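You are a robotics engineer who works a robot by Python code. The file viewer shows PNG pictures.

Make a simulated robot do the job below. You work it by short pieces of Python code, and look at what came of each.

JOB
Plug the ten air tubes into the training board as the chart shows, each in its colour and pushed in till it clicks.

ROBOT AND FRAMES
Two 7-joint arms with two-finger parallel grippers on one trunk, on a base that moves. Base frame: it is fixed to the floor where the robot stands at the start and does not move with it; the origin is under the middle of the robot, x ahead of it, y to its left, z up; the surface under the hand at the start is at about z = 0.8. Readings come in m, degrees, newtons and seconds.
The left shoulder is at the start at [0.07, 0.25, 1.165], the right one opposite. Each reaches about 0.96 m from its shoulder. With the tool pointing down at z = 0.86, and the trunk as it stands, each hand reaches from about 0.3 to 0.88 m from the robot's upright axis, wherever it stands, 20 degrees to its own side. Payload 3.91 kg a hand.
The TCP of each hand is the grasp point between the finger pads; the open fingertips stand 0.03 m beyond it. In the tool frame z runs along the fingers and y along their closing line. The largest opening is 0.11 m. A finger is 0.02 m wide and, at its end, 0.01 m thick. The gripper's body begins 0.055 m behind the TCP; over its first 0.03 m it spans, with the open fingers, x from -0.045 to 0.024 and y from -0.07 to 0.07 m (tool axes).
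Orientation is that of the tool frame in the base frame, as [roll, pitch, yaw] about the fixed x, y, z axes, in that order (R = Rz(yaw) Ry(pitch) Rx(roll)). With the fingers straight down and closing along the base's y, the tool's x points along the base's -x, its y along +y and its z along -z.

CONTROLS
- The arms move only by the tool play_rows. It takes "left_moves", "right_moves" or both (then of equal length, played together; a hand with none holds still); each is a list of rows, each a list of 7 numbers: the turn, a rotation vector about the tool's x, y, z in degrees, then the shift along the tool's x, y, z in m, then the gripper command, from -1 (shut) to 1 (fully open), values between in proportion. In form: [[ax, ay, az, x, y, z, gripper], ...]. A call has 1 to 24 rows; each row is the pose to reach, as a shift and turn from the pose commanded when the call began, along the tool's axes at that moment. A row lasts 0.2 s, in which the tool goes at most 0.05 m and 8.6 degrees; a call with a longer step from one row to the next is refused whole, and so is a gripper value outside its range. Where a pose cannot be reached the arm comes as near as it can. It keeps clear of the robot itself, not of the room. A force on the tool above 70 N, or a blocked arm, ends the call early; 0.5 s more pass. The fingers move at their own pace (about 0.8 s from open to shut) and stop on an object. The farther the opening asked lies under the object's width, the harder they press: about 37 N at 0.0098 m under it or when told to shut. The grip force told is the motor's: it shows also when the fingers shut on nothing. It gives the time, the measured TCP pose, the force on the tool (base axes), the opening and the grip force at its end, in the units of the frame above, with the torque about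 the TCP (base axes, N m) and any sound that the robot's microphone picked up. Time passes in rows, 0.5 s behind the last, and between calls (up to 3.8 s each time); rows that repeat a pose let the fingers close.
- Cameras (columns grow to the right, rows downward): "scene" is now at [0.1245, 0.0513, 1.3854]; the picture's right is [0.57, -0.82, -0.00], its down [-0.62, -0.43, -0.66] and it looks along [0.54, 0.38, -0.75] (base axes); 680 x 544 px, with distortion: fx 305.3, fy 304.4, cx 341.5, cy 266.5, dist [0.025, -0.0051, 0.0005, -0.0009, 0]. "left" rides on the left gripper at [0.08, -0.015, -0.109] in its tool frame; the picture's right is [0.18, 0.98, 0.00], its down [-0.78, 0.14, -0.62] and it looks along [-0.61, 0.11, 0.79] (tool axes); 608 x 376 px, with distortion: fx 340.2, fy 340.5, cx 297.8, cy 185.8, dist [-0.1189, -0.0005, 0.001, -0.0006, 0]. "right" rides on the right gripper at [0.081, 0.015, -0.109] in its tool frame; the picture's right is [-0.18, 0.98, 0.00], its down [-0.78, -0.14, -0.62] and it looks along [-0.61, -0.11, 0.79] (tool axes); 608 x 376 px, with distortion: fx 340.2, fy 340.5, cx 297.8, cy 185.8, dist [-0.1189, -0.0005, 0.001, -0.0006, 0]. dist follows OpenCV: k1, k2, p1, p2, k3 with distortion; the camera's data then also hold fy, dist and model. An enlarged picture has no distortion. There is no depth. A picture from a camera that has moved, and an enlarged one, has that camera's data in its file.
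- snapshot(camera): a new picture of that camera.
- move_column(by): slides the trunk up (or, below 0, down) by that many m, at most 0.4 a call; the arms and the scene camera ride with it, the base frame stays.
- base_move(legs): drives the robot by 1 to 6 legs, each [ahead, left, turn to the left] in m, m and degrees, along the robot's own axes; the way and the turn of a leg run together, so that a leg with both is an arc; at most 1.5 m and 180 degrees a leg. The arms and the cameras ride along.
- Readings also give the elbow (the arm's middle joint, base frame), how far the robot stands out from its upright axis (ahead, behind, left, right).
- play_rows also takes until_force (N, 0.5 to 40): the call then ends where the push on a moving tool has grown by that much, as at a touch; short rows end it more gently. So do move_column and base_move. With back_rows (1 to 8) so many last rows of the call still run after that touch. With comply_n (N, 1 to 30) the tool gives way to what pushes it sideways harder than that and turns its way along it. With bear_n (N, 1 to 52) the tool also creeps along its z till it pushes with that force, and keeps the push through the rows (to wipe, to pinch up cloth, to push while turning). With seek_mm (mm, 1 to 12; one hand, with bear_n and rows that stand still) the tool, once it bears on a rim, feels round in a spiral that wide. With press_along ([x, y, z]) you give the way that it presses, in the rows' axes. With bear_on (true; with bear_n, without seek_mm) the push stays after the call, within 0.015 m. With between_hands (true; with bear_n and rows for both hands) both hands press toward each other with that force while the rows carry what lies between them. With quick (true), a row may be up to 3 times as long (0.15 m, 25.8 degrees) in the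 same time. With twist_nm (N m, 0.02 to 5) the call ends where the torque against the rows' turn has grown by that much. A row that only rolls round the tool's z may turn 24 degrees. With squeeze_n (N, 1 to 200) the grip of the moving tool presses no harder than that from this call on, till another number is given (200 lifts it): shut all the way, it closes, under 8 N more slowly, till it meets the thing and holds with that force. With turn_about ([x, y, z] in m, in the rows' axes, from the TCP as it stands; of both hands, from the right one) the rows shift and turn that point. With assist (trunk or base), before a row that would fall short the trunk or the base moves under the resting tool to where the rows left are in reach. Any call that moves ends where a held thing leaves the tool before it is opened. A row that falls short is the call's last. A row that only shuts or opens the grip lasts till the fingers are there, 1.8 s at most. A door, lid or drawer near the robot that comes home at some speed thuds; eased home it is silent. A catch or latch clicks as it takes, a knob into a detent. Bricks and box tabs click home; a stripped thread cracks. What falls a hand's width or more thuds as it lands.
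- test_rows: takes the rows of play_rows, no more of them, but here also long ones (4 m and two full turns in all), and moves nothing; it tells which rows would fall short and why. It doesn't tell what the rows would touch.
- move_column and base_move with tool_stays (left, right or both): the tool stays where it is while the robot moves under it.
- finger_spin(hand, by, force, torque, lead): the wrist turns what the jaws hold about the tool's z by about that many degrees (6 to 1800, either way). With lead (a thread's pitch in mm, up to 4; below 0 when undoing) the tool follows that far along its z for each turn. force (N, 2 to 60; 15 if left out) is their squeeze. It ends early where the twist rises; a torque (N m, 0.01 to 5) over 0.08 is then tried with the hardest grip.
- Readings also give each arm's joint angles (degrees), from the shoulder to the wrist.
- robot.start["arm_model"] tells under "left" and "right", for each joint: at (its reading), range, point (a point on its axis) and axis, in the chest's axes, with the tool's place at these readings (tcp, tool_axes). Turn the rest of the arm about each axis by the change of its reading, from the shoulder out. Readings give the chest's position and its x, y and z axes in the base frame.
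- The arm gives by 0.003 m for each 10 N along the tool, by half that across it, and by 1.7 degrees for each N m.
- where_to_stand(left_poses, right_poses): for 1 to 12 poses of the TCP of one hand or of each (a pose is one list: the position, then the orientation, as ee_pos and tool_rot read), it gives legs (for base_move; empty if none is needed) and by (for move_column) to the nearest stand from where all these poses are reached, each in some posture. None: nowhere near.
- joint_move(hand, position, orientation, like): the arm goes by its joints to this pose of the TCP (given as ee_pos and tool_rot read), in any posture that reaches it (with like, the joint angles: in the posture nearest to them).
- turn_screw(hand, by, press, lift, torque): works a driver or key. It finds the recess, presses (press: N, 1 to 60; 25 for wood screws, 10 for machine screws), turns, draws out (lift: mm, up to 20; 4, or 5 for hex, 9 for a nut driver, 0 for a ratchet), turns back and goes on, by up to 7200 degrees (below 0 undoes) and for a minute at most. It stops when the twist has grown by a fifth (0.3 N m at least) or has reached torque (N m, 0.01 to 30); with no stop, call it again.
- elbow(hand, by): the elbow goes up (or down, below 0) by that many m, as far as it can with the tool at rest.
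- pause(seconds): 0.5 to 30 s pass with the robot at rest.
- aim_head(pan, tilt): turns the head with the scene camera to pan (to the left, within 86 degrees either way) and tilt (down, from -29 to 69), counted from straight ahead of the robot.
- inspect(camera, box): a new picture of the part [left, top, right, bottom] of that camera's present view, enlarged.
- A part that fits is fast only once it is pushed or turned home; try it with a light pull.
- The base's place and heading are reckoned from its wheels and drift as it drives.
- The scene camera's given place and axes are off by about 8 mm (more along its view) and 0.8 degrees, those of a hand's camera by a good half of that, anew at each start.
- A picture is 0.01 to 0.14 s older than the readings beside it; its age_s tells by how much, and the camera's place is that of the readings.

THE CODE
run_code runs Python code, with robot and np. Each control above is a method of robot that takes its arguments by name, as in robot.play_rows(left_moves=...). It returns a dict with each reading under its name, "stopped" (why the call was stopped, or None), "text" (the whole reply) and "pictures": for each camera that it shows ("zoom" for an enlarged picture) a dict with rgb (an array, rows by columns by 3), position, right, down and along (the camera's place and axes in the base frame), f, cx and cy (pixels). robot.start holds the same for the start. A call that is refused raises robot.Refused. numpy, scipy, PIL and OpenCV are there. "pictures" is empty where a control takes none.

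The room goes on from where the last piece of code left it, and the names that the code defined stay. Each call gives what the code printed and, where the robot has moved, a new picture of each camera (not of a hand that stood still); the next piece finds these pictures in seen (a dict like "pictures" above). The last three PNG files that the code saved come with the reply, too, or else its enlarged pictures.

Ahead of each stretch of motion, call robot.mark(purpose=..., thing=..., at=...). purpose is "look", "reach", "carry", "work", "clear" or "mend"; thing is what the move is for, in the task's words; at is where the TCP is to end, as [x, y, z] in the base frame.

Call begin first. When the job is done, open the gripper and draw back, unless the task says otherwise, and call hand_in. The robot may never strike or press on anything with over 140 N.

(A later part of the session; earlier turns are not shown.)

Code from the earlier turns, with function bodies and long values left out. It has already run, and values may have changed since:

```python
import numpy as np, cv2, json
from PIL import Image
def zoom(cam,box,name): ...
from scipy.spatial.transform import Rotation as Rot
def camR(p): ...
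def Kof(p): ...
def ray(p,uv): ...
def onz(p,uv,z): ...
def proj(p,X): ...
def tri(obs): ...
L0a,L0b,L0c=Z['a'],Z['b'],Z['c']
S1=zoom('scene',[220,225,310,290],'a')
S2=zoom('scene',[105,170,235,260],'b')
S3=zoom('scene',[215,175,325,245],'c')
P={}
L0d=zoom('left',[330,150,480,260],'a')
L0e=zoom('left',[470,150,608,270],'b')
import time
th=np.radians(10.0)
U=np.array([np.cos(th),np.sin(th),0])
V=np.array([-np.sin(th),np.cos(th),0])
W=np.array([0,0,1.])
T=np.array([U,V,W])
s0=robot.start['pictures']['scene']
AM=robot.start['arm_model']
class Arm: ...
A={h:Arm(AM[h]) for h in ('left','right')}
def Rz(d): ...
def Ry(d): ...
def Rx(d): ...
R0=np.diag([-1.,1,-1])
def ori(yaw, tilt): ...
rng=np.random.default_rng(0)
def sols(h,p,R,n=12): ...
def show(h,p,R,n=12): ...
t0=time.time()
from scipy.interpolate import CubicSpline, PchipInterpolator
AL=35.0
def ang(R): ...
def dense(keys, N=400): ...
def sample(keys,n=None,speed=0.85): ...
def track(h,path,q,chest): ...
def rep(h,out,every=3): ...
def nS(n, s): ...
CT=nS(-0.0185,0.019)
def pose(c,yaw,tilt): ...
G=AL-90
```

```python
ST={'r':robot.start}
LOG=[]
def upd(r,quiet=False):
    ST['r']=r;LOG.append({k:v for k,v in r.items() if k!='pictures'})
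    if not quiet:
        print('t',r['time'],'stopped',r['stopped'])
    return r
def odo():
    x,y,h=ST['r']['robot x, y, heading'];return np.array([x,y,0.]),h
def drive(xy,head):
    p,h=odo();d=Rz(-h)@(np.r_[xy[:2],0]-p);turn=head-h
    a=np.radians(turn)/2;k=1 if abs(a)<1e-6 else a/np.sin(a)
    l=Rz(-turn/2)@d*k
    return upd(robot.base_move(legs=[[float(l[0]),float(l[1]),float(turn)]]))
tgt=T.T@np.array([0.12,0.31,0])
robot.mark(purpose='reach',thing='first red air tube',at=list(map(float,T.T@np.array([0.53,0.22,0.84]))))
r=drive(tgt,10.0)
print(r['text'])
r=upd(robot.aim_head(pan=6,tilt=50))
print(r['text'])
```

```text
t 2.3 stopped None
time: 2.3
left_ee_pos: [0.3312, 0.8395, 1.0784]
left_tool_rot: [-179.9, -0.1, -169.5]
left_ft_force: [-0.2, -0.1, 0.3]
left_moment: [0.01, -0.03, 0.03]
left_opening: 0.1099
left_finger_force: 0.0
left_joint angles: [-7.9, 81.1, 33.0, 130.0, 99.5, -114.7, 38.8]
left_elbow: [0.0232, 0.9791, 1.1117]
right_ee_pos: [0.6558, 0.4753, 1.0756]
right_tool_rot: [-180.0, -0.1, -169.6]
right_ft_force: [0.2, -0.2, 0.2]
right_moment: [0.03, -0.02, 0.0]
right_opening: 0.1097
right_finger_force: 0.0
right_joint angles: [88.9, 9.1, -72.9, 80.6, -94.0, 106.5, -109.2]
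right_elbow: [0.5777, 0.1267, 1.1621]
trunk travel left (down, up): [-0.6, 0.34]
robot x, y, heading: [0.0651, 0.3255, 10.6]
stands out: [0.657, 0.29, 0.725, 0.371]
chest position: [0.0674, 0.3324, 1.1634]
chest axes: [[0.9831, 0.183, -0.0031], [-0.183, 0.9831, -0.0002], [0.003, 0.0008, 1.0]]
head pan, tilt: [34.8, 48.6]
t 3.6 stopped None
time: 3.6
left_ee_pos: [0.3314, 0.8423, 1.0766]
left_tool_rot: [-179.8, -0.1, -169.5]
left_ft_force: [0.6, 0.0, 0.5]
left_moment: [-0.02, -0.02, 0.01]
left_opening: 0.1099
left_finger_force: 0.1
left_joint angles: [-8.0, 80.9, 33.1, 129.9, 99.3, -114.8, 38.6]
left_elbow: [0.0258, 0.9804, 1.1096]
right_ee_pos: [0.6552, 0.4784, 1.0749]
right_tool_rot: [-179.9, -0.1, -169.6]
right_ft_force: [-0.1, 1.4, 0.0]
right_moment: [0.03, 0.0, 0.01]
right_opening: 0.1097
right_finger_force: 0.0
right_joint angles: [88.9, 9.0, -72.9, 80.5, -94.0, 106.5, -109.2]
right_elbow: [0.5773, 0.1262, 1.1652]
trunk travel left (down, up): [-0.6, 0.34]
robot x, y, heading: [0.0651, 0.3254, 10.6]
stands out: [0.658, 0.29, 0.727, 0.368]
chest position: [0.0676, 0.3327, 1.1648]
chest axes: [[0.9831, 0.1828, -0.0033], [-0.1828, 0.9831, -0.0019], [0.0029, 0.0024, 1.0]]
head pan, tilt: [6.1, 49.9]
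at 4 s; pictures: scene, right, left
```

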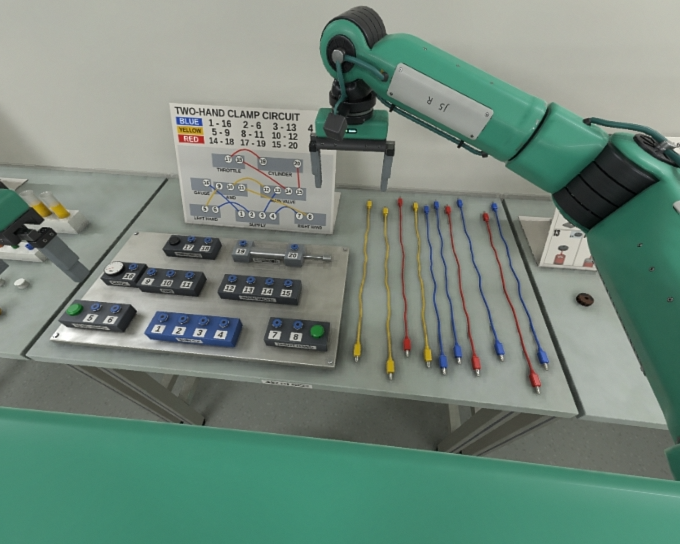

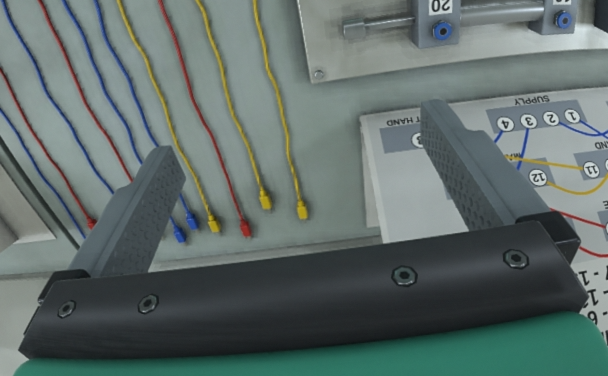

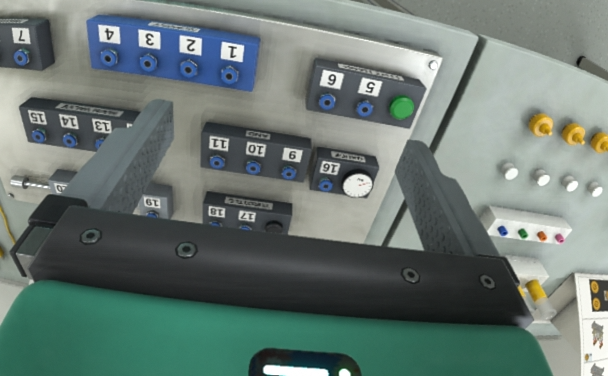

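```python
import pickle
def snap(cam): return robot.snapshot(camera=cam)['pictures'][cam]
def zoom_at(cam,full,X,mag=6):
    uv=proj(full,X);H,Wd=full['rgb'].shape[:2];w=Wd/mag/2;h=H/mag/2
    if not(0<uv[0]<Wd and 0<uv[1]<H): return None
    cx=np.clip(uv[0],w,Wd-w);cy=np.clip(uv[1],h,H-h)
    return robot.inspect(camera=cam,box=[int(cx-w),int(cy-h),int(cx+w),int(cy+h)])['pictures']['zoom']
def find_hole(p,X,tol=0.012,up=3):
    # dark hole inside a blue collar near the projection of X
    uv=proj(p,X);d=np.linalg.norm(X-p['position']);s=p['f']/((X-p['position'])@p['along'])
    Rr=int((tol+0.012)*s);x0=max(0,int(uv[0])-Rr);y0=max(0,int(uv[1])-Rr)
    im=p['rgb'][y0:max(0,int(uv[1])+Rr),x0:max(0,int(uv[0])+Rr)]
    if min(im.shape[:2])<10: return None
    im=cv2.resize(im,None,fx=up,fy=up,interpolation=cv2.INTER_CUBIC).astype(float)
    bl=(im[...,2]-im[...,0])/(im[...,2]+im[...,0]+20)
    best=None;el=abs(ray(p,uv)[2])
    for thr in (0.25,0.2,0.3):
        m=(bl<thr).astype(np.uint8)
        cs,hier=cv2.findContours(m,cv2.RETR_CCOMP,cv2.CHAIN_APPROX_NONE)
        for i,c in enumerate(cs):
            if hier[0][i][3]!=-1 or len(c)<12: continue
            pts=(c[:,0,:]+0.5)/up-0.5+[x0,y0]
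            w=onz(p,pts,X[2])[:,:2]
            Am=np.c_[2*w,np.ones(len(w))];sol=np.linalg.lstsq(Am,(w**2).sum(1),rcond=None)[0]
            cc=sol[:2];rad=np.sqrt(max(sol[2]+cc@cc,0));res=np.std(np.linalg.norm(w-cc,axis=1))
            if 0.0028<rad<0.0052 and res<0.0004 and np.linalg.norm(cc-X[:2])<tol:
                if best is None or res<best[2]: best=(proj(p,np.r_[cc,X[2]]),rad,res)
        if best: break
    return best
PT={1:(.514,.690),2:(.514,.650),3:(.514,.610),4:(.514,.570),5:(.521,.829),6:(.521,.789),7:(.524,.4707),8:(.524,.4307),9:(.619,.761),10:(.619,.721),11:(.619,.681),12:(.62,.591),13:(.62,.551),14:(.62,.511),15:(.62,.471),16:(.625,.815),17:(.722,.723),18:(.722,.683),19:(.727,.601),20:(.727,.481)}
PT={k:np.array([a,b,0.867]) for k,(a,b) in PT.items()}
OBS=[]
def strip(p): return {k:v for k,v in p.items() if k!='rgb'}
tiles=[]
for cam in ('scene','left','right'):
    full=snap(cam)
    for n in PT:
        X=T.T@PT[n];z=zoom_at(cam,full,X)
        if z is None: continue
        b=find_hole(z,X,0.018)
        if b is None: print(cam,n,'none');continue
        OBS.append(dict(cam=cam,st=1,n=n,p=strip(z),uv=b[0]))
        print(cam,n,T@onz(z,b[0],.867)-PT[n],round(b[1],4),round(b[2],5))
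        c=np.round(b[0]).astype(int);im=cv2.copyMakeBorder(z['rgb'],60,60,60,60,0)[c[1]:c[1]+120,c[0]:c[0]+120].copy()
        cv2.drawMarker(im,(60,60),(255,0,0),0,8,1);cv2.putText(im,cam[0]+str(n),(2,12),0,.45,(255,255,0));tiles.append(im)
def sheet(tiles,cols,name):
    t=list(tiles)
    while len(t)%cols:t.append(np.zeros_like(t[0]))
    Image.fromarray(np.vstack([np.hstack(t[i:i+cols]) for i in range(0,len(t),cols)])).save(name)
sheet(tiles,8,'a.png')
```

```text
scene 1 [0.0077 0.0126 0.    ] 0.0041 6e-05
scene 2 [0.0082 0.0125 0.    ] 0.0041 6e-05
scene 3 [0.0086 0.0124 0.    ] 0.0041 5e-05
scene 4 [0.009  0.0123 0.    ] 0.0041 6e-05
scene 5 [0.0086 0.0136 0.    ] 0.0043 0.0001
scene 6 [0.009  0.0137 0.    ] 0.0042 7e-05
scene 7 [0.0098 0.011  0.    ] 0.004 5e-05
scene 8 [0.0104 0.0108 0.    ] 0.004 5e-05
scene 9 none
scene 10 none
scene 11 [0.0081 0.0159 0.    ] 0.0041 5e-05
scene 12 [0.0084 0.0122 0.    ] 0.0041 6e-05
scene 13 [0.0088 0.012  0.    ] 0.0041 6e-05
scene 14 [0.0093 0.0118 0.    ] 0.0041 5e-05
scene 15 [0.01   0.0116 0.    ] 0.0041 6e-05
scene 16 [0.01   0.0123 0.    ] 0.0041 6e-05
scene 17 none
scene 18 none
scene 19 [0.0068 0.0137 0.    ] 0.0041 5e-05
scene 20 [0.0084 0.0112 0.    ] 0.0041 6e-05
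left 1 [ 0.0033 -0.0158  0.    ] 0.004 5e-05
left 2 [ 0.0033 -0.0158  0.    ] 0.004 5e-05
left 3 [ 0.0034 -0.0158  0.    ] 0.004 5e-05
left 4 none
left 5 [ 0.0054 -0.0152  0.    ] 0.004 5e-05
left 6 none
left 7 none
left 9 [ 0.0024 -0.0117  0.    ] 0.004 5e-05
left 10 [ 0.0024 -0.0134  0.    ] 0.004 5e-05
left 11 none
left 12 none
left 13 [ 0.002  -0.0164  0.    ] 0.004 5e-05
left 14 [ 0.0021 -0.0163  0.    ] 0.004 5e-05
left 15 none
left 16 none
left 17 none
left 18 none
left 19 none
left 20 none
right 2 none
right 3 none
right 4 none
right 9 none
right 10 none
right 16 none
right 19 [0.0084 0.0106 0.    ] 0.0041 5e-05
right 20 [0.0098 0.0061 0.    ] 0.004 5e-05
at 4 s; pictures: a.png
```

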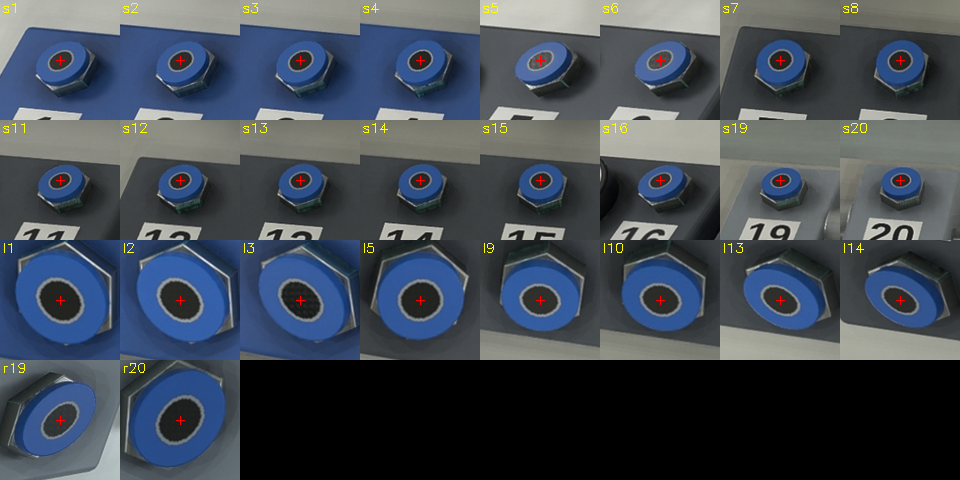

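```python
OBS=[];tiles=[]
def tile(z,uv,label):
    c=np.round(uv).astype(int);im=cv2.copyMakeBorder(z['rgb'],60,60,60,60,0)[c[1]:c[1]+120,c[0]:c[0]+120].copy()
    cv2.drawMarker(im,(60,60),(255,0,0),0,8,1);cv2.putText(im,label,(2,12),0,.45,(255,255,0));return im
for cam,off in (('scene',[.009,.015,0]),('left',[.003,.025,0]),('right',[.009,.008,0])):
    full=snap(cam)
    for n in PT:
        X=T.T@(PT[n]+off);z=zoom_at(cam,full,X)
        if z is None: continue
        b=find_hole(z,X,0.014)
        if b is None: continue
        OBS.append(dict(cam=cam,st=1,n=n,p=strip(z),uv=b[0]))
        print(cam,n,T@onz(z,b[0],.867)-PT[n],round(b[1],4),round(b[2],5))
        tiles.append(tile(z,b[0],cam[0]+str(n)))
old={'scene':[(S1,7,(188.5,133)),(S1,8,(292.5,169.5)),(S2,1,(350,287.5)),(S2,2,(413,309)),(S2,3,(478,331)),(S2,4,(544.5,353.5)),(S3,15,(322,313)),(S2,9,(386,134)),(S2,10,(447,153)),(S2,16,(334,106)),(S2,5,(159,205)),(S2,6,(216,224)),(S3,12,(91,240)),(S3,20,(434,171))],
'left':[(L0b,7,(414,274.5)),(L0b,8,(278.5,273)),(L0c,1,(428.5,258)),(L0c,2,(331,258)),(L0c,3,(232.5,257)),(L0c,4,(134.5,256)),(L0d,15,(160,169)),(L0d,14,(267,169.5)),(L0e,9,(402,153.5)),(L0e,10,(311,153.5)),(L0e,16,(489,169.5)),(L0e,11,(219,153)),(L0e,17,(212,303))]}
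for cam in old:
    for z,n,uv in old[cam]:
        b=find_hole(z,onz(z,uv,.867),0.005)
        if b is None: print('old none',cam,n);continue
        OBS.append(dict(cam=cam,st=0,n=n,p=strip(z),uv=b[0]));tiles.append(tile(z,b[0],'o'+cam[0]+str(n)))
sheet(tiles,9,'a.png')
```

```text
scene 1 [0.0077 0.0127 0.    ] 0.0041 6e-05
scene 2 [0.0081 0.0124 0.    ] 0.0041 6e-05
scene 3 [0.0086 0.0124 0.    ] 0.0041 6e-05
scene 4 [0.0091 0.0123 0.    ] 0.004 5e-05
scene 5 [0.0085 0.0136 0.    ] 0.0043 9e-05
scene 6 [0.009  0.0136 0.    ] 0.0043 8e-05
scene 7 [0.0099 0.0111 0.    ] 0.004 6e-05
scene 8 [0.0104 0.0108 0.    ] 0.0041 5e-05
scene 9 [0.007  0.0196 0.    ] 0.0041 7e-05
scene 10 [0.0076 0.0178 0.    ] 0.0041 6e-05
scene 11 [0.0082 0.0159 0.    ] 0.0041 6e-05
scene 12 [0.0084 0.0122 0.    ] 0.0041 6e-05
scene 13 [0.0088 0.012  0.    ] 0.0041 5e-05
scene 14 [0.0093 0.0119 0.    ] 0.0041 5e-05
scene 15 [0.0099 0.0116 0.    ] 0.0041 5e-05
scene 16 [0.01   0.0123 0.    ] 0.0041 7e-05
scene 17 [0.0099 0.0167 0.    ] 0.0041 6e-05
scene 18 [0.0105 0.0167 0.    ] 0.0041 6e-05
scene 19 [0.0068 0.0137 0.    ] 0.0041 6e-05
scene 20 [0.0084 0.0112 0.    ] 0.0041 6e-05
left 1 [0.0031 0.024  0.    ] 0.004 5e-05
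left 2 [0.0033 0.0241 0.    ] 0.004 5e-05
left 3 [0.0033 0.0242 0.    ] 0.004 5e-05
left 4 [0.0035 0.0242 0.    ] 0.004 5e-05
left 5 [0.0053 0.0246 0.    ] 0.004 5e-05
left 6 [0.0054 0.0248 0.    ] 0.004 5e-05
left 7 [0.0031 0.0237 0.    ] 0.004 5e-05
left 9 [0.0022 0.0301 0.    ] 0.004 5e-05
left 10 [0.0024 0.0284 0.    ] 0.004 5e-05
left 11 [0.0025 0.0266 0.    ] 0.004 5e-05
left 14 [0.0019 0.0237 0.    ] 0.004 5e-05
left 15 [0.0021 0.0236 0.    ] 0.004 5e-05
left 16 [0.0056 0.0226 0.    ] 0.004 5e-05
right 19 [0.0083 0.0106 0.    ] 0.0041 5e-05
right 20 [0.0098 0.0061 0.    ] 0.004 5e-05
at 4 s; pictures: a.png
```

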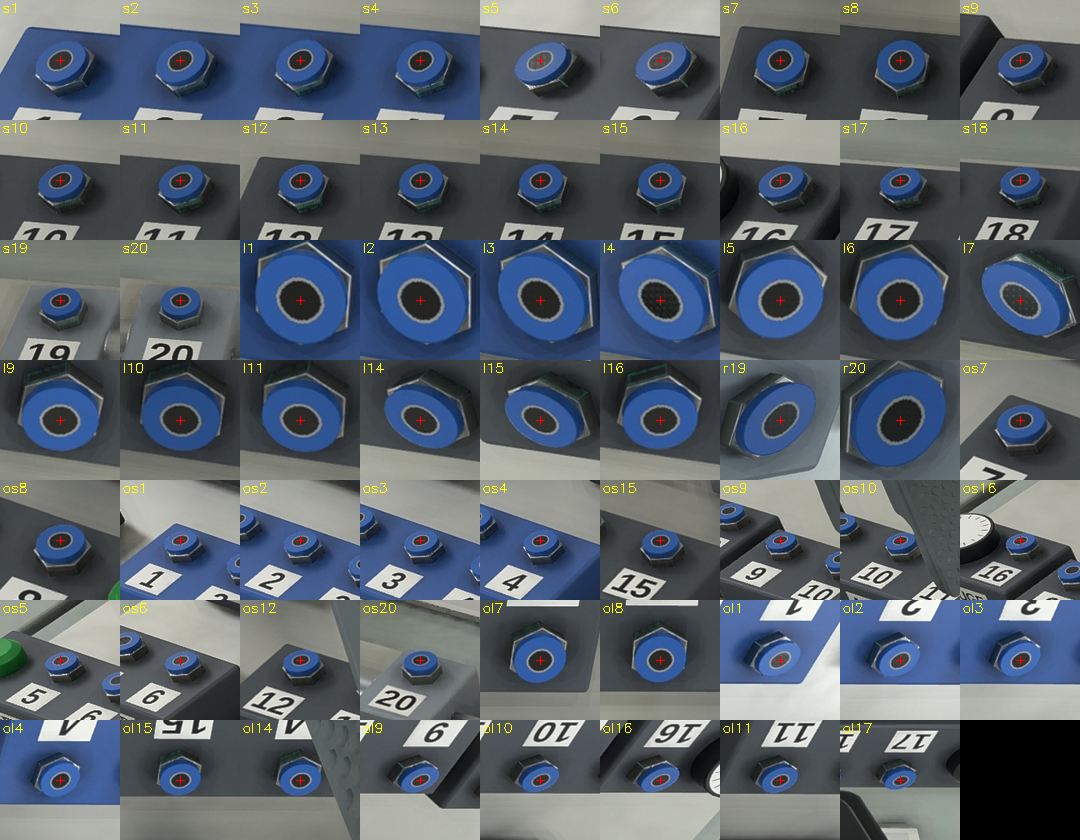

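```python
from scipy.optimize import least_squares
CAL={c:np.zeros(6) for c in ('scene','left','right')}
STN={0:np.zeros(3),1:np.zeros(3)}   # odometry->table corrections (du,dv,dtheta) about table point O
O=np.array([0.62,0.6,0.])
def o2t_R(st): return Rz(np.degrees(STN[st][2]))@T
def o2t(X,st): return (np.asarray(X)@T.T-O)@Rz(np.degrees(STN[st][2])).T+O+np.r_[STN[st][:2],0]
def t2o(X,st): return ((np.asarray(X)-O-np.r_[STN[st][:2],0])@Rz(np.degrees(STN[st][2]))+O)@T
def corr(p,cam):
    R=camR(p);c=CAL[cam];q=dict(p);q['position']=np.array(p['position'])+R@c[:3]
    R2=R@cv2.Rodrigues(c[3:])[0];q['right'],q['down'],q['along']=R2.T;return q
def vkey(o): return (o['cam'],o['st'],)+tuple(np.round(o['p']['position'],3))+tuple(np.round(o['p']['along'],2))
XT={}   # extra points in the table frame
def bundle(verbose=True,ref=1):
    for o in OBS:
        if 'xy' not in o:
            o['R']=camR(o['p']);v=o['R'].T@ray(o['p'],o['uv']);o['xy']=v[:2]/v[2]
    sts=sorted({o['st'] for o in OBS}-{ref});views=sorted({vkey(o) for o in OBS});cams=list(CAL);ex=sorted({o['n'] for o in OBS if o['n'] not in PT})
    ids=list(PT)+ex
    x0=np.r_[np.concatenate([CAL[c] for c in cams]),np.concatenate([STN[s] for s in sts]),np.concatenate([PT[n][:2] for n in PT]),PT[1][2],np.concatenate([XT[n] for n in ex]) if ex else [],np.zeros(6*len(views))]
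    ci=np.array([cams.index(o['cam']) for o in OBS]);si=np.array([sts.index(o['st'])+1 if o['st']!=ref else 0 for o in OBS]);vi=np.array([views.index(vkey(o)) for o in OBS]);pi=np.array([ids.index(o['n']) for o in OBS])
    Rc=np.array([o['R'] for o in OBS]);pc=np.array([o['p']['position'] for o in OBS]);xy=np.array([o['xy'] for o in OBS]);sg=np.array([o.get('sg',0.0004) for o in OBS])
    def un(x):
        k=0;C=x[:18].reshape(3,6);k=18;S=np.vstack([STN[ref],x[k:k+3*len(sts)].reshape(-1,3)]);k+=3*len(sts)
        Pp=np.c_[x[k:k+40].reshape(20,2),np.full(20,x[k+40])];k+=41;E=x[k:k+3*len(ex)].reshape(-1,3);k+=3*len(ex)
        return C,S,np.vstack([Pp,E]),x[k:].reshape(-1,6)
    def f(x):
        C,S,Pp,Vw=un(x);d=Pp[pi]-O-np.c_[S[si,:2],np.zeros(len(si))];c,s=np.cos(S[si,2]),np.sin(S[si,2])
        d=np.c_[c*d[:,0]+s*d[:,1],-s*d[:,0]+c*d[:,1],d[:,2]];X=(d+O)@T
        e=C[ci]+Vw[vi];y=np.einsum('nij,ni->nj',Rc,X-pc)-e[:,:3];y=Rot.from_rotvec(-e[:,3:]).apply(y)
        r=(y[:,:2]/y[:,2:]-xy)/sg[:,None]
        pr=np.r_[C[0]/np.r_[.005,.005,.008,[.009]*3],C[1]/np.r_[.003,.003,.005,[.005]*3],C[2]/np.r_[.003,.003,.005,[.005]*3]]
        return np.r_[r.ravel(),pr,(Vw/np.r_[[.0004]*3,[.0012]*3]).ravel(),(S[1:]/[.05,.05,.1]).ravel()]
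    s=least_squares(f,x0,x_scale=1e-3,loss='soft_l1',f_scale=3.)
    C,S,Pp,Vw=un(s.x);sd=np.sqrt(np.diag(np.linalg.inv(s.jac.T@s.jac)))
    for i,c in enumerate(cams): CAL[c]=C[i].copy()
    for i,st in enumerate(sts): STN[st]=S[i+1].copy()
    for i,n in enumerate(ids): (PT if n in PT else XT)[n]=Pp[i].copy()
    r=s.fun[:2*len(OBS)].reshape(-1,2)
    if verbose:
        print('rms',np.sqrt((r**2).mean()).round(2),'max',np.abs(r).max().round(1),'zport',PT[1][2].round(4),'+-',sd[18+3*len(sts)+40].round(4))
        for i,c in enumerate(cams): print(c,(C[i][:3]*1e3).round(1),np.degrees(C[i][3:]).round(2),'sd',(sd[6*i:6*i+3]*1e3).round(1),np.degrees(sd[6*i+3:6*i+6]).round(2))
        print('view dev max',(np.abs(Vw[:,:3]).max()*1e3).round(2),np.degrees(np.abs(Vw[:,3:]).max()).round(2))
    return r,Vw,views
r,Vw,views=bundle()
print(STN)
for n in PT: print(n,PT[n])
```

```text
rms 0.18 max 0.7 zport 0.8565 +- 0.0043
scene [  5.1   6.5 -14. ] [ 0.05 -0.11  0.47] sd [2.2 2.2 3.2] [0.1  0.16 0.15]
left [ 0.6  1.1 -5.8] [-0.05  0.23  0.01] sd [2.4 2.1 3.3] [0.09 0.13 0.16]
right [ 3.2 -1.7  3.3] [ 0.05 -0.11  0.31] sd [2.2 2.4 3.7] [0.27 0.27 0.22]
view dev max 0.12 0.05
{0: array([0.0009, 0.006 , 0.0038]), 1: array([0., 0., 0.])}
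1 [0.5207 0.713  0.8565]
2 [0.5209 0.6712 0.8565]
3 [0.521  0.6293 0.8565]
4 [0.5211 0.5875 0.8565]
5 [0.5302 0.8595 0.8565]
6 [0.5303 0.8177 0.8565]
7 [0.5314 0.4831 0.8565]
8 [0.5316 0.4414 0.8565]
9 [0.6299 0.7941 0.8565]
10 [0.63   0.7503 0.8565]
11 [0.6302 0.7065 0.8565]
12 [0.6306 0.6089 0.8565]
13 [0.6306 0.5671 0.8565]
14 [0.6307 0.5254 0.8565]
15 [0.6309 0.4836 0.8565]
16 [0.6397 0.8429 0.8565]
17 [0.7397 0.7508 0.8565]
18 [0.7397 0.709  0.8565]
19 [0.7398 0.6203 0.8565]
20 [0.7404 0.4929 0.8565]
at 4 s; pictures: none, as the robot has not moved
```

```python
CUR=1
def chest():
    r=ST['r'];u,_,vt=np.linalg.svd(np.array(r['chest axes']).T);return np.array(r['chest position']),u@vt
def ee(h):
    r=ST['r'];return np.array(r[h+'_ee_pos']),Rot.from_euler('xyz',r[h+'_tool_rot'],degrees=True).as_matrix()
def eet(h):
    p,R=ee(h);return o2t(p,CUR),o2t_R(CUR)@R
def to_o(k): return t2o(k[0],CUR),o2t_R(CUR).T@k[1]
def qof(h): return np.radians(ST['r'][h+'_joint angles'])
def fkt(h,q):
    c,Rc=chest();x,R,ps,ax=A[h].fk(q);return o2t(c+Rc@x,CUR),o2t_R(CUR)@Rc@R,o2t(c+ps@Rc.T,CUR)
def ikt(h,k,q,center=0.3,it=60):
    c,Rc=chest();p,R=to_o(k);return A[h].ik(Rc.T@(p-c),Rc.T@R,q,center=center,it=it)
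def camt(p,cam,st=None):
    st=CUR if st is None else st
    q=corr(p,cam);M=o2t_R(st);q['position']=o2t(q['position'],st)
    for k in ('right','down','along'): q[k]=M@q[k]
    return q
for h in A: print(h,eet(h)[0],fkt(h,qof(h))[0])
full=snap('scene');ft=camt(full,'scene')
zt=0.803
near3=onz(ft,(407,344),zt+.01);far3=onz(ft,(401,202),zt+.01);print(near3,far3)
for nm,uv,z in [('chartR',(333,235),zt),('chartL',(183,227),zt),('wall',(420,189),zt),('chart2',(540,266),zt),('front',(400,394),zt)]: print(nm,onz(ft,uv,z))
Z1=zoom('scene',[340,325,453,415],'a');Z2=zoom('scene',[355,185,468,245],'b');Z3=zoom('right',[160,160,320,260],'c')
kR=pose([far3[0]-.04,far3[1]-.12,0.95],180,G)
qR,e,_=ikt('right',kR,np.radians([68,22,-87,64,18,-44,-106]));print(np.degrees(qR).round(0),e)
for s in np.linspace(0,1,11):
    x,R,ps=fkt('right',qof('right')*(1-s)+qR*s);print(round(s,1),(x+R[:,2]*.03).round(3),ps[5].round(2),ps[3].round(2))
```

```text
left [0.4726 0.772  1.0766] [0.4691 0.7701 1.0794]
right [0.7283 0.3574 1.0749] [0.7242 0.3544 1.0771]
[0.5343 0.2214 0.813 ] [0.9932 0.2272 0.813 ]
chartR [0.8423 0.4127 0.803 ]
chartL [0.8293 0.8341 0.803 ]
wall [1.0781 0.165  0.803 ]
chart2 [ 0.7865 -0.1124  0.803 ]
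front [0.4378 0.2354 0.803 ]
[  80.   37.  -88.   85.   33.  -54. -112.] 2.0840966030520295e-12
0.0 [0.724 0.354 1.047] [0.72 0.35 1.27] [0.59 0.02 1.16]
0.1 [0.709 0.399 1.041] [0.74 0.33 1.25] [0.59 0.01 1.16]
0.2 [0.702 0.438 1.059] [0.75 0.31 1.23] [ 0.59 -0.01  1.15]
0.3 [0.712 0.464 1.092] [0.76 0.29 1.21] [ 0.58 -0.03  1.14]
0.4 [0.745 0.471 1.129] [0.77 0.26 1.19] [ 0.58 -0.05  1.14]
0.5 [0.797 0.455 1.157] [0.77 0.24 1.17] [ 0.57 -0.07  1.13]
0.6 [0.862 0.414 1.164] [0.78 0.21 1.15] [ 0.56 -0.09  1.13]
0.7 [0.924 0.352 1.143] [0.78 0.19 1.14] [ 0.55 -0.11  1.12]
0.8 [0.968 0.274 1.095] [0.78 0.16 1.12] [ 0.54 -0.12  1.12]
0.9 [0.982 0.19  1.027] [0.78 0.13 1.1 ] [ 0.53 -0.14  1.11]
1.0 [0.959 0.107 0.951] [0.78 0.11 1.08] [ 0.52 -0.16  1.11]
at 4 s; pictures: a.png, b.png, c.png
```

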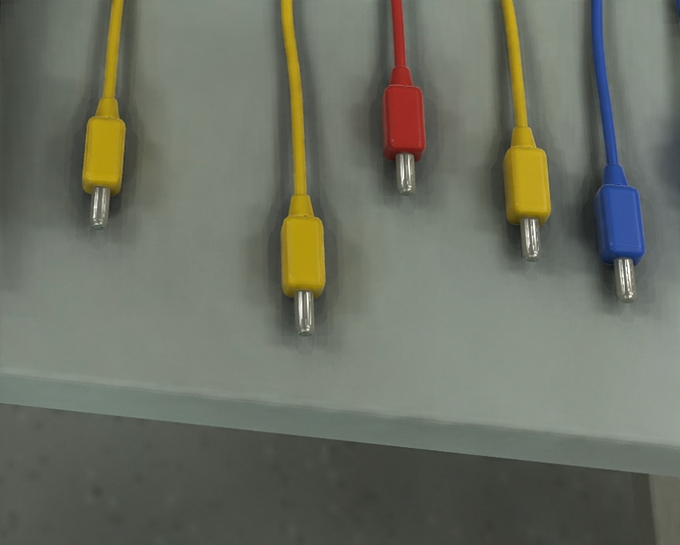

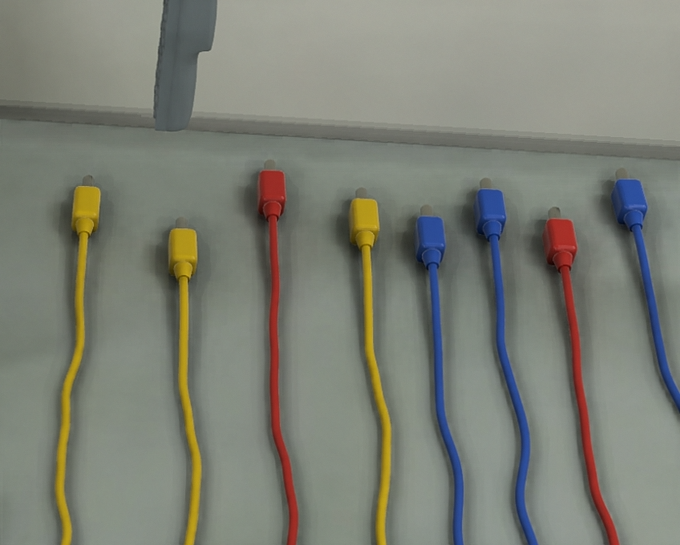

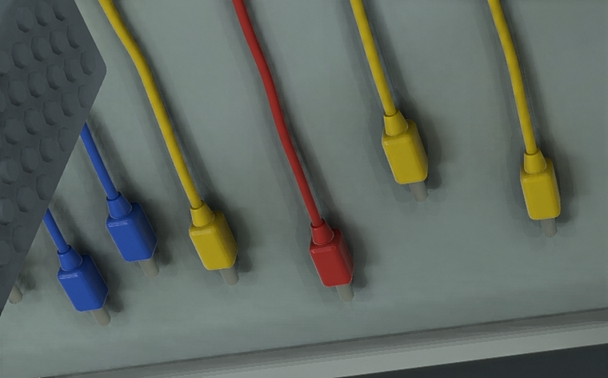

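```python
zc0=dict(position=s0['position'],right=s0['right'],down=s0['down'],along=s0['along'],f=1198.7,cx=560.3,cy=805.7)
X,e=tri([(camt(zc0,'scene',0),(112,40)),(ft,(170,104))]);print('chart TL',X,e)
print('chart TR',onz(camt(zc0,'scene',0),(573,115),X[2]))
FO={}
for h,boxes in (('left',[[110,80,211,143],[365,120,466,183]]),('right',[[110,125,211,188],[390,80,491,143]])):
    for i,b in enumerate(boxes): FO[h,i]=robot.inspect(camera=h,box=b)['pictures']['zoom'];FO[h,i]['ee']=ee(h);FO[h,i]['op']=ST['r'][h+'_opening']
sheet([FO[k]['rgb'] for k in FO],2,'a.png')
def g_of(w): return float(np.clip(w/0.055-1,-1,1))
def rows_for(h,path,g):
    p0,R0_=ee(h);out=[]
    gs=g if np.ndim(g) else [g]*len(path)
    for k,gg in zip(path,gs):
        p,R=to_o(k)
        out.append([float(v) for v in np.r_[np.degrees(Rot.from_matrix(R0_.T@R).as_rotvec()),R0_.T@(p-p0),gg]])
    return out
def need(keys,speed=0.85): return len(sample(keys,None,speed))
def test(**kw):
    r=robot.test_rows(**kw);print(r['text']);return r
kL1=[eet('left'),pose([0.50,0.55,1.0],0,-20)]
kR1=[eet('right'),pose([0.78,0.16,1.02],-25,0)]
n=max(need(kL1),need(kR1));print(n)
rl=rows_for('left',sample(kL1,n),g_of(.024));rr=rows_for('right',sample(kR1,n),g_of(.024))
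test(left_moves=rl,right_moves=rr)
kL2=[eet('left'),pose([0.50,0.55,1.0],0,-20),pose([near3[0],near3[1],0.90],0,G)]
print(need(kL2));test(left_moves=rows_for('left',sample(kL2),g_of(.024)),right_moves=rows_for('right',sample([eet('right'),pose([0.78,0.0,1.02],-25,0)],need(kL2)),g_of(.024)))
```

```text
chart TL [0.9763 0.8191 1.0721] [0.0006, 0.0006]
chart TR [0.9785 0.4094 1.0721]
8
every row is in reach
16
left hand would fall short: row 10, 11, 12, 13, 14, 15, 16 (row 10: joint 1, 2 at its end (1 is at the shoulder); short by 0.04 m and 4.0 degrees; another posture of the arm reaches the last pose; with assist the robot looks for a place from which the rows are in reach)
at 4 s; pictures: scene, a.png
```

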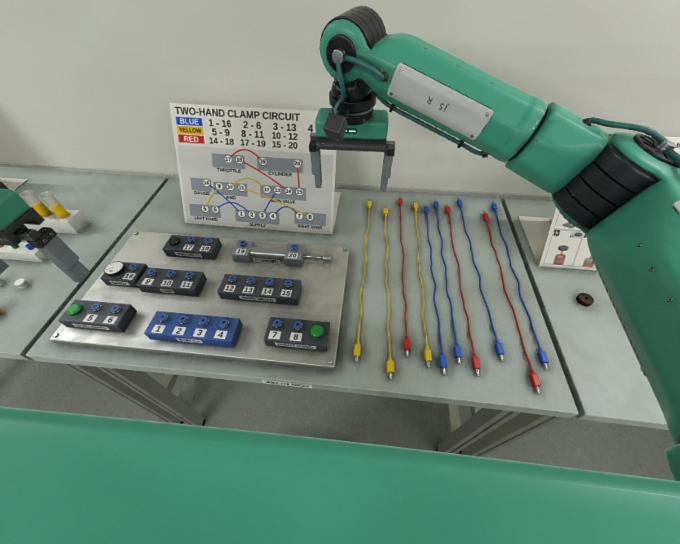

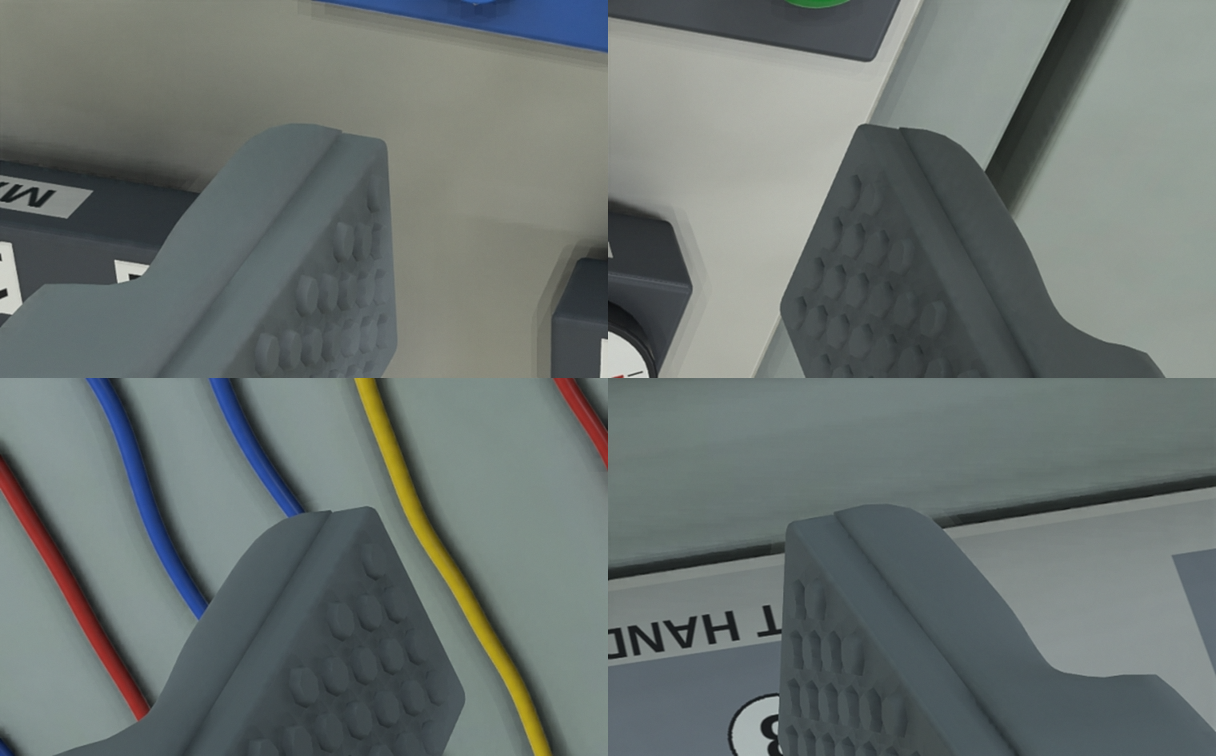

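```python
kL=pose([near3[0],near3[1],0.91],0,G)
qL,e,_=ikt('left',kL,np.radians([78,5,-100,72,130,-100,72]),center=0);print(np.degrees(qL).round(0),e)
for s in np.linspace(0,1,11):
    x,R,ps=fkt('left',qof('left')*(1-s)+qL*s);print(round(s,1),(x+R[:,2]*.03).round(3),ps[5].round(2),ps[3].round(2))
# pad corners as calibration points
cor={('left',0):[(388,140),(398,343)],('left',1):[(861-608,123),(779-608,308)],('right',0):[(374,506-378),(466,698-378)],('right',1):[(787-608,521-378),(778-608,724-378)]}
for (h,i),uv in cor.items():
    p=FO[h,i];pe,Re=p['ee'];y=(-1,1)[i]*p['op']/2
    X=[pe+Re@np.array([x,y,0.03]) for x in (0.01,-0.01)]
    print(h,i,uv,proj(p,X).round(0).tolist(),proj(corr(p,h),X).round(0).tolist())
```

```text
[ 80.   2. -95.  75. 134. -99.  73.] 4.404073737800214e-05
0.0 [0.469 0.77  1.049] [0.47 0.77 1.27] [0.19 0.96 1.11]
0.1 [0.482 0.747 1.008] [0.5  0.8  1.22] [0.2  0.95 1.06]
0.2 [0.501 0.706 0.972] [0.54 0.8  1.17] [0.23 0.93 1.01]
0.3 [0.524 0.649 0.947] [0.59 0.78 1.11] [0.27 0.9  0.97]
0.4 [0.545 0.58  0.934] [0.64 0.72 1.07] [0.32 0.87 0.94]
0.5 [0.559 0.505 0.931] [0.68 0.65 1.05] [0.38 0.82 0.93]
0.6 [0.563 0.428 0.934] [0.71 0.55 1.03] [0.44 0.78 0.93]
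0.7 [0.557 0.357 0.937] [0.73 0.46 1.03] [0.49 0.73 0.96]
0.8 [0.544 0.297 0.936] [0.73 0.36 1.03] [0.53 0.67 0.99]
0.9 [0.532 0.251 0.927] [0.72 0.28 1.04] [0.56 0.62 1.04]
1.0 [0.529 0.221 0.911] [0.71 0.22 1.04] [0.58 0.57 1.09]
left 0 [(388, 140), (398, 343)] [[415.0, 146.0], [424.0, 362.0]] [[425.0, 148.0], [432.0, 357.0]]
left 1 [(253, 123), (171, 308)] [[270.0, 128.0], [184.0, 319.0]] [[232.0, 123.0], [152.0, 309.0]]
right 0 [(374, 128), (466, 320)] [[453.0, 116.0], [537.0, 306.0]] [[404.0, 138.0], [495.0, 330.0]]
right 1 [(179, 143), (170, 346)] [[171.0, 167.0], [160.0, 381.0]] [[148.0, 177.0], [139.0, 394.0]]
at 4 s; pictures: none, as the robot has not moved
```

```python
FIX=[]
def addfix(h,p,Xtool,uv,sg=0.002):
    pe,Re=p['ee'];R=camR(p);v=R.T@ray(p,uv)
    FIX.append(dict(cam=h,y=R.T@(pe+Re@np.array(Xtool)-p['position']),xy=v[:2]/v[2],sg=sg))
for (h,i),uv in cor.items():
    p=FO[h,i];y=(-1,1)[i]*p['op']/2
    for x,u_ in zip((0.0098,-0.0098),uv): addfix(h,p,[x,y,0.0298],u_)
def bundle(verbose=True,ref=1):
    for o in OBS:
        if 'xy' not in o:
            o['R']=camR(o['p']);v=o['R'].T@ray(o['p'],o['uv']);o['xy']=v[:2]/v[2]
    sts=sorted({o['st'] for o in OBS}-{ref});views=sorted({vkey(o) for o in OBS});cams=list(CAL);ex=sorted({o['n'] for o in OBS if o['n'] not in PT})
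    ids=list(PT)+ex
    x0=np.r_[np.concatenate([CAL[c] for c in cams]),np.concatenate([STN[s] for s in sts]),np.concatenate([PT[n][:2] for n in PT]),PT[1][2],np.concatenate([XT[n] for n in ex]) if ex else [],np.zeros(6*len(views))]
    ci=np.array([cams.index(o['cam']) for o in OBS]);si=np.array([sts.index(o['st'])+1 if o['st']!=ref else 0 for o in OBS]);vi=np.array([views.index(vkey(o)) for o in OBS]);pi=np.array([ids.index(o['n']) for o in OBS])
    Rc=np.array([o['R'] for o in OBS]);pc=np.array([o['p']['position'] for o in OBS]);xy=np.array([o['xy'] for o in OBS]);sg=np.array([o.get('sg',0.0003) for o in OBS])
    fc=np.array([cams.index(o['cam']) for o in FIX]);fy=np.array([o['y'] for o in FIX]);fxy=np.array([o['xy'] for o in FIX]);fs=np.array([o['sg'] for o in FIX])
    def un(x):
        k=0;C=x[:18].reshape(3,6);k=18;S=np.vstack([STN[ref],x[k:k+3*len(sts)].reshape(-1,3)]);k+=3*len(sts)
        Pp=np.c_[x[k:k+40].reshape(20,2),np.full(20,x[k+40])];k+=41;E=x[k:k+3*len(ex)].reshape(-1,3);k+=3*len(ex)
        return C,S,np.vstack([Pp,E]),x[k:].reshape(-1,6)
    def f(x):
        C,S,Pp,Vw=un(x);d=Pp[pi]-O-np.c_[S[si,:2],np.zeros(len(si))];c,s=np.cos(S[si,2]),np.sin(S[si,2])
        d=np.c_[c*d[:,0]+s*d[:,1],-s*d[:,0]+c*d[:,1],d[:,2]];X=(d+O)@T
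        e=C[ci]+Vw[vi];y=np.einsum('nij,ni->nj',Rc,X-pc)-e[:,:3];y=Rot.from_rotvec(-e[:,3:]).apply(y)
        r=(y[:,:2]/y[:,2:]-xy)/sg[:,None]
        y=Rot.from_rotvec(-C[fc,3:]).apply(fy-C[fc,:3]);r2=(y[:,:2]/y[:,2:]-fxy)/fs[:,None]
        pr=np.r_[C[0]/np.r_[.005,.005,.009,[.009]*3],C[1]/np.r_[.003,.003,.006,[.005]*3],C[2]/np.r_[.003,.003,.006,[.005]*3]]
        return np.r_[r.ravel(),r2.ravel(),pr,(Vw/np.r_[[.0004]*3,[.0012]*3]).ravel(),(S[1:]/[.05,.05,.1]).ravel()]
    s=least_squares(f,x0,x_scale=1e-3,loss='soft_l1',f_scale=3.)
    C,S,Pp,Vw=un(s.x);sd=np.sqrt(np.diag(np.linalg.inv(s.jac.T@s.jac)))
    for i,c in enumerate(cams): CAL[c]=C[i].copy()
    for i,st in enumerate(sts): STN[st]=S[i+1].copy()
    for i,n in enumerate(ids): (PT if n in PT else XT)[n]=Pp[i].copy()
    r=s.fun[:2*len(OBS)].reshape(-1,2);r2=s.fun[2*len(OBS):2*len(OBS)+2*len(FIX)]
    if verbose:
        print('rms',np.sqrt((r**2).mean()).round(2),'max',np.abs(r).max().round(1),'fix max',np.abs(r2).max().round(1),'zport',PT[1][2].round(4),'+-',sd[18+3*len(sts)+40].round(4),'pitch',(np.linalg.norm(PT[1]-PT[4])/3).round(5))
        for i,c in enumerate(cams): print(c,(C[i][:3]*1e3).round(1),np.degrees(C[i][3:]).round(2),'sd',(sd[6*i:6*i+3]*1e3).round(1),np.degrees(sd[6*i+3:6*i+6]).round(2))
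        print('view dev max',(np.abs(Vw[:,:3]).max()*1e3).round(2),np.degrees(np.abs(Vw[:,3:]).max()).round(2))
    return r,Vw,views
bundle()
def look_ports(cams,ports=None,tol=0.012,show=True):
    for cam in cams:
        full=corr(snap(cam),cam);res=[]
        for n in (ports or PT):
            X=t2o(PT[n],CUR)
            if (X-full['position'])@full['along']<0.6*np.linalg.norm(X-full['position']): continue
            z=zoom_at(cam,full,X)
            if z is None: continue
            b=find_hole(corr(z,cam),X,tol)
            if b is None: continue
            OBS.append(dict(cam=cam,st=CUR,n=n,p=strip(z),uv=b[0]))
            res.append((n,((o2t(onz(corr(z,cam),b[0],X[2]),CUR)-PT[n])[:2]*1e3).round(1).tolist()))
        if show: print(cam,res)
def mark(purpose,thing,k):
    p=k[0] if isinstance(k,tuple) else k
    robot.mark(purpose=purpose,thing=thing,at=[float(v) for v in t2o(p,CUR)])
def jmove(h,k,q):
    p,R=to_o(k)
    return upd(robot.joint_move(hand=h,position=[float(v) for v in p],orientation=[float(v) for v in Rot.from_matrix(R).as_euler('xyz',degrees=True)],like=[float(v) for v in np.degrees(q)]))
mark('reach','far plug of the first red tube',kR)
r=upd(robot.move_column(by=0.06))
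look_ports(['scene','left','right'])
bundle()
qR,e,_=ikt('right',kR,np.radians([76,37,-88,80,30,-54,-110]),center=0);print(np.degrees(qR).round(0),e)
r=jmove('right',kR,qR);print(r['text'])
```

```text
rms 0.22 max 0.6 fix max 5.8 zport 0.8494 +- 0.0009 pitch 0.04203
scene [ 6.6  8.  -9.1] [ 0.08 -0.09  0.51] sd [1.4 1.  1.1] [0.08 0.11 0.09]
left [1.1 0.7 0.9] [-0.06  0.19  0.03] sd [0.3 0.3 0.5] [0.08 0.09 0.09]
right [ 3.7 -0.3 10.3] [ 0.23 -0.31  0.57] sd [0.5 0.6 0.4] [0.23 0.16 0.12]
view dev max 0.33 0.07
t 4.9 stopped None
scene [(1, [-0.3, -0.9]), (2, [-0.4, -0.7]), (3, [-0.3, -0.7]), (4, [-0.3, -0.6]), (5, [-0.3, -1.1]), (6, [-0.3, -1.0]), (7, [-0.4, -0.7]), (8, [-0.3, -0.6]), (9, [-0.4, -0.9]), (10, [-0.3, -0.9]), (11, [-0.2, -0.7]), (12, [-0.4, -0.8]), (13, [-0.3, -0.7]), (14, [-0.3, -0.7]), (15, [-0.4, -0.6]), (16, [-0.3, -0.8]), (17, [-0.5, -0.9]), (18, [-0.5, -0.9]), (19, [-0.7, -1.0]), (20, [-0.6, -0.7])]
left [(1, [0.9, -0.2]), (2, [0.8, -0.1]), (3, [0.8, 0.1]), (4, [0.7, 0.1]), (5, [1.2, -0.6]), (6, [1.0, -0.5]), (7, [0.5, 0.3]), (8, [0.4, 0.4]), (9, [0.9, -0.6]), (10, [0.7, -0.5]), (11, [0.7, -0.5]), (13, [0.4, -0.1]), (14, [0.3, 0.1]), (15, [0.3, 0.1]), (16, [0.9, -0.7]), (17, [0.4, -0.9]), (18, [0.4, -0.9]), (19, [-0.1, -0.6])]
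right [(18, [1.8, -0.8]), (19, [1.4, -0.6]), (20, [1.2, -0.2])]
rms 0.23 max 0.6 fix max 6.0 zport 0.85 +- 0.0008 pitch 0.04192
scene [ 5.5  7.3 -8.2] [ 0.03 -0.05  0.57] sd [1.2 0.8 0.9] [0.06 0.09 0.08]
left [1.2 0.7 0.9] [-0.03  0.15  0.05] sd [0.3 0.3 0.4] [0.06 0.08 0.08]
right [ 3.6  0.4 10.3] [ 0.51 -0.3   0.51] sd [0.4 0.6 0.4] [0.21 0.12 0.08]
view dev max 0.66 0.07
[  75.   36.  -88.   83.   27.  -51. -109.] 1.3469210093454624e-05
t 9.5 stopped None
time: 9.5
left_ee_pos: [0.3316, 0.8423, 1.1373]
left_tool_rot: [-179.8, -0.1, -169.5]
left_ft_force: [0.1, 0.4, -0.4]
left_moment: [0.03, 0.0, 0.01]
left_opening: 0.1099
left_finger_force: 0.0
left_joint angles: [-7.7, 80.8, 32.9, 129.8, 99.3, -115.0, 38.6]
left_elbow: [0.0241, 0.9813, 1.1717]
right_ee_pos: [0.9019, 0.2678, 0.9688]
right_tool_rot: [180.0, -55.1, 10.2]
right_ft_force: [-0.6, 0.2, 0.4]
right_moment: [0.0, -0.02, -0.01]
right_opening: 0.1097
right_finger_force: 0.1
right_joint angles: [75.2, 36.4, -88.8, 83.4, 26.8, -51.0, -108.6]
right_elbow: [0.5358, -0.063, 1.1364]
trunk travel left (down, up): [-0.66, 0.28]
robot x, y, heading: [0.0651, 0.3254, 10.6]
stands out: [0.843, 0.29, 0.726, 0.544]
chest position: [0.067, 0.3303, 1.2228]
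chest axes: [[0.9831, 0.1828, -0.0032], [-0.1828, 0.9832, -0.0009], [0.003, 0.0015, 1.0]]
head pan, tilt: [6.1, 49.9]
at 10 s; pictures: scene, right, left, 177_zoom.png, 178_zoom.png, 179_zoom.png
```

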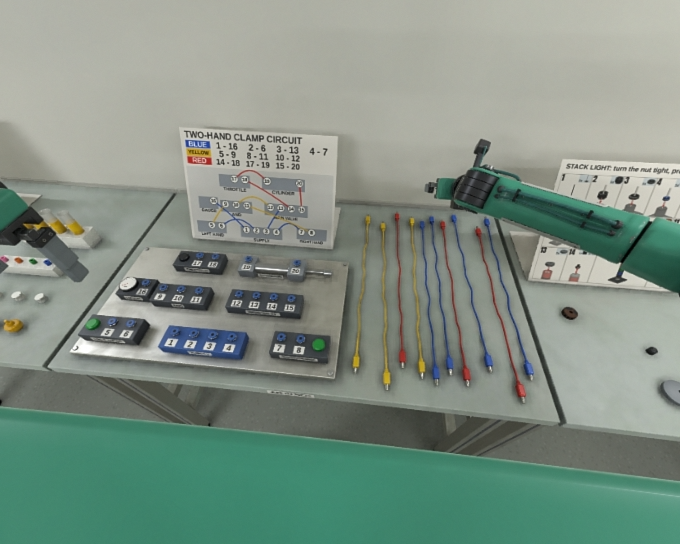

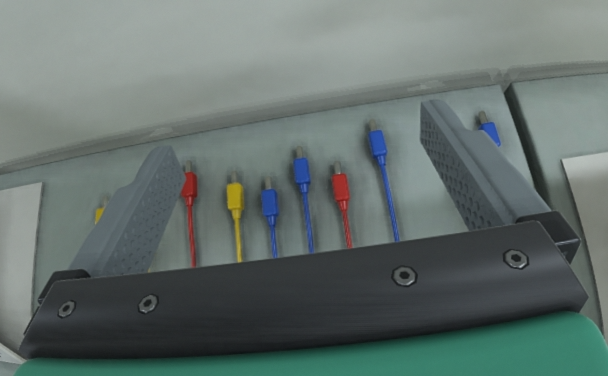

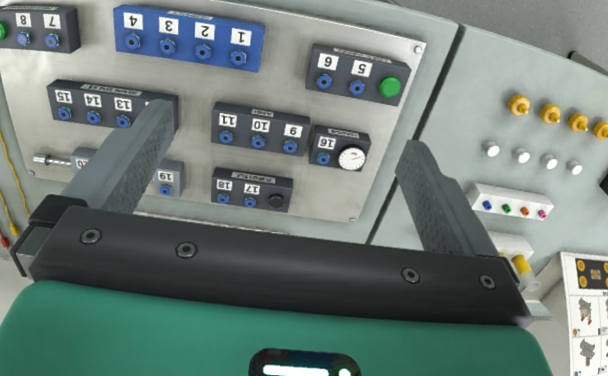

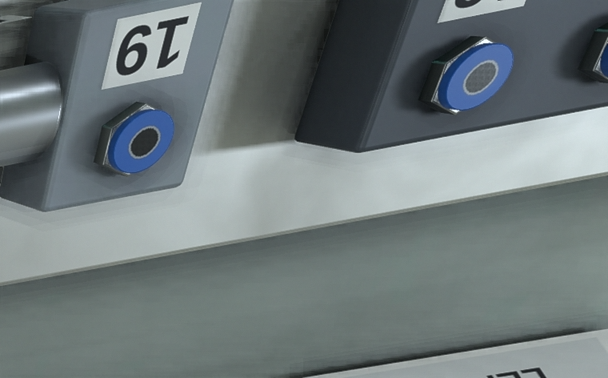

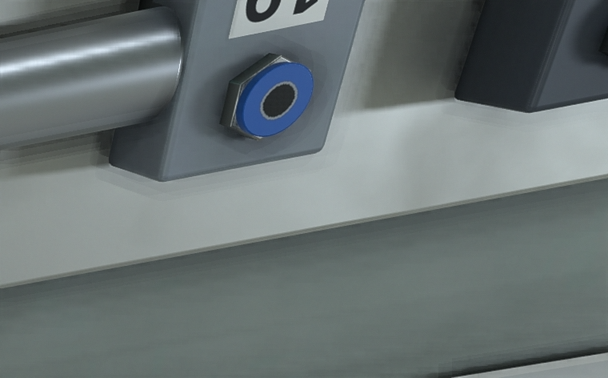

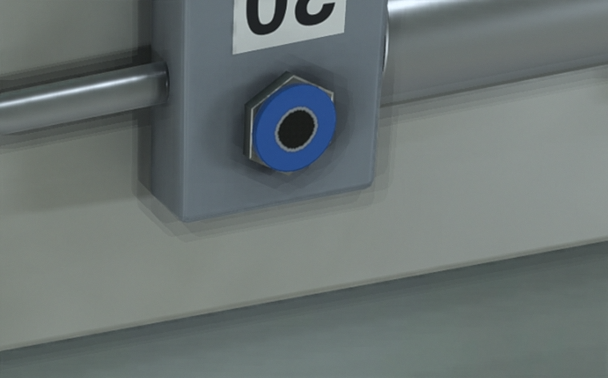

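```python
full=snap('scene');ft=camt(full,'scene');zt=0.799
near3=onz(ft,(402,356.5),zt+.01);print(near3)
kL=pose([near3[0],near3[1],0.885],0,G)
qL,e,_=ikt('left',kL,np.radians([74,3,-98,70,126,-99,68]),center=0);print(np.degrees(qL).round(0),e)
for s in np.linspace(0,1,6):
    x,R,ps=fkt('left',qof('left')*(1-s)+qL*s);print(round(s,1),(x+R[:,2]*.03).round(3),ps[5].round(2),ps[3].round(2))
print(fkt('right',qof('right'))[2][[3,5]])
mark('reach','near plug of the first red tube',kL)
r=jmove('left',kL,qL);print(r['text'])
Image.fromarray(np.zeros((8,8,3),np.uint8)).save('a.png')
```

```text
[0.5357 0.2219 0.809 ]
[ 73.   1. -97.  69. 127. -98.  68.] 3.6014517994250936e-06
0.0 [0.468 0.768 1.108] [0.47 0.77 1.33] [0.19 0.96 1.17]
0.2 [0.502 0.71  1.017] [0.55 0.81 1.21] [0.23 0.93 1.06]
0.4 [0.544 0.583 0.958] [0.64 0.73 1.09] [0.31 0.86 0.99]
0.6 [0.56  0.425 0.936] [0.71 0.55 1.03] [0.42 0.77 0.97]
0.8 [0.541 0.291 0.92 ] [0.73 0.36 1.02] [0.51 0.66 1.01]
1.0 [0.53  0.222 0.886] [0.71 0.22 1.01] [0.57 0.55 1.1 ]
[[ 0.5167 -0.156   1.1379]
 [ 0.7744  0.1033  1.0774]]
t 14.4 stopped None
time: 14.4
left_ee_pos: [0.5071, 0.3146, 0.9037]
left_tool_rot: [-179.7, -55.2, -170.3]
left_ft_force: [-0.5, 0.4, -0.2]
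left_moment: [0.01, -0.03, 0.01]
left_opening: 0.1099
left_finger_force: 0.0
left_joint angles: [72.5, 1.1, -97.3, 69.7, 127.0, -97.6, 68.0]
left_elbow: [0.4657, 0.6462, 1.1005]
right_ee_pos: [0.9016, 0.2665, 0.9679]
right_tool_rot: [-179.8, -55.2, 10.0]
right_ft_force: [0.0, -0.1, 0.0]
right_moment: [0.01, -0.01, 0.02]
right_opening: 0.1097
right_finger_force: 0.1
right_joint angles: [75.1, 36.4, -88.8, 83.7, 26.6, -51.1, -108.4]
right_elbow: [0.5337, -0.0616, 1.1418]
trunk travel left (down, up): [-0.66, 0.28]
robot x, y, heading: [0.0651, 0.3254, 10.6]
stands out: [0.843, 0.29, 0.311, 0.547]
chest position: [0.0695, 0.3313, 1.2249]
chest axes: [[0.9831, 0.1828, -0.0046], [-0.1828, 0.9832, 0.0012], [0.0047, -0.0003, 1.0]]
head pan, tilt: [6.1, 49.9]
at 14 s; pictures: scene, left, a.png
```

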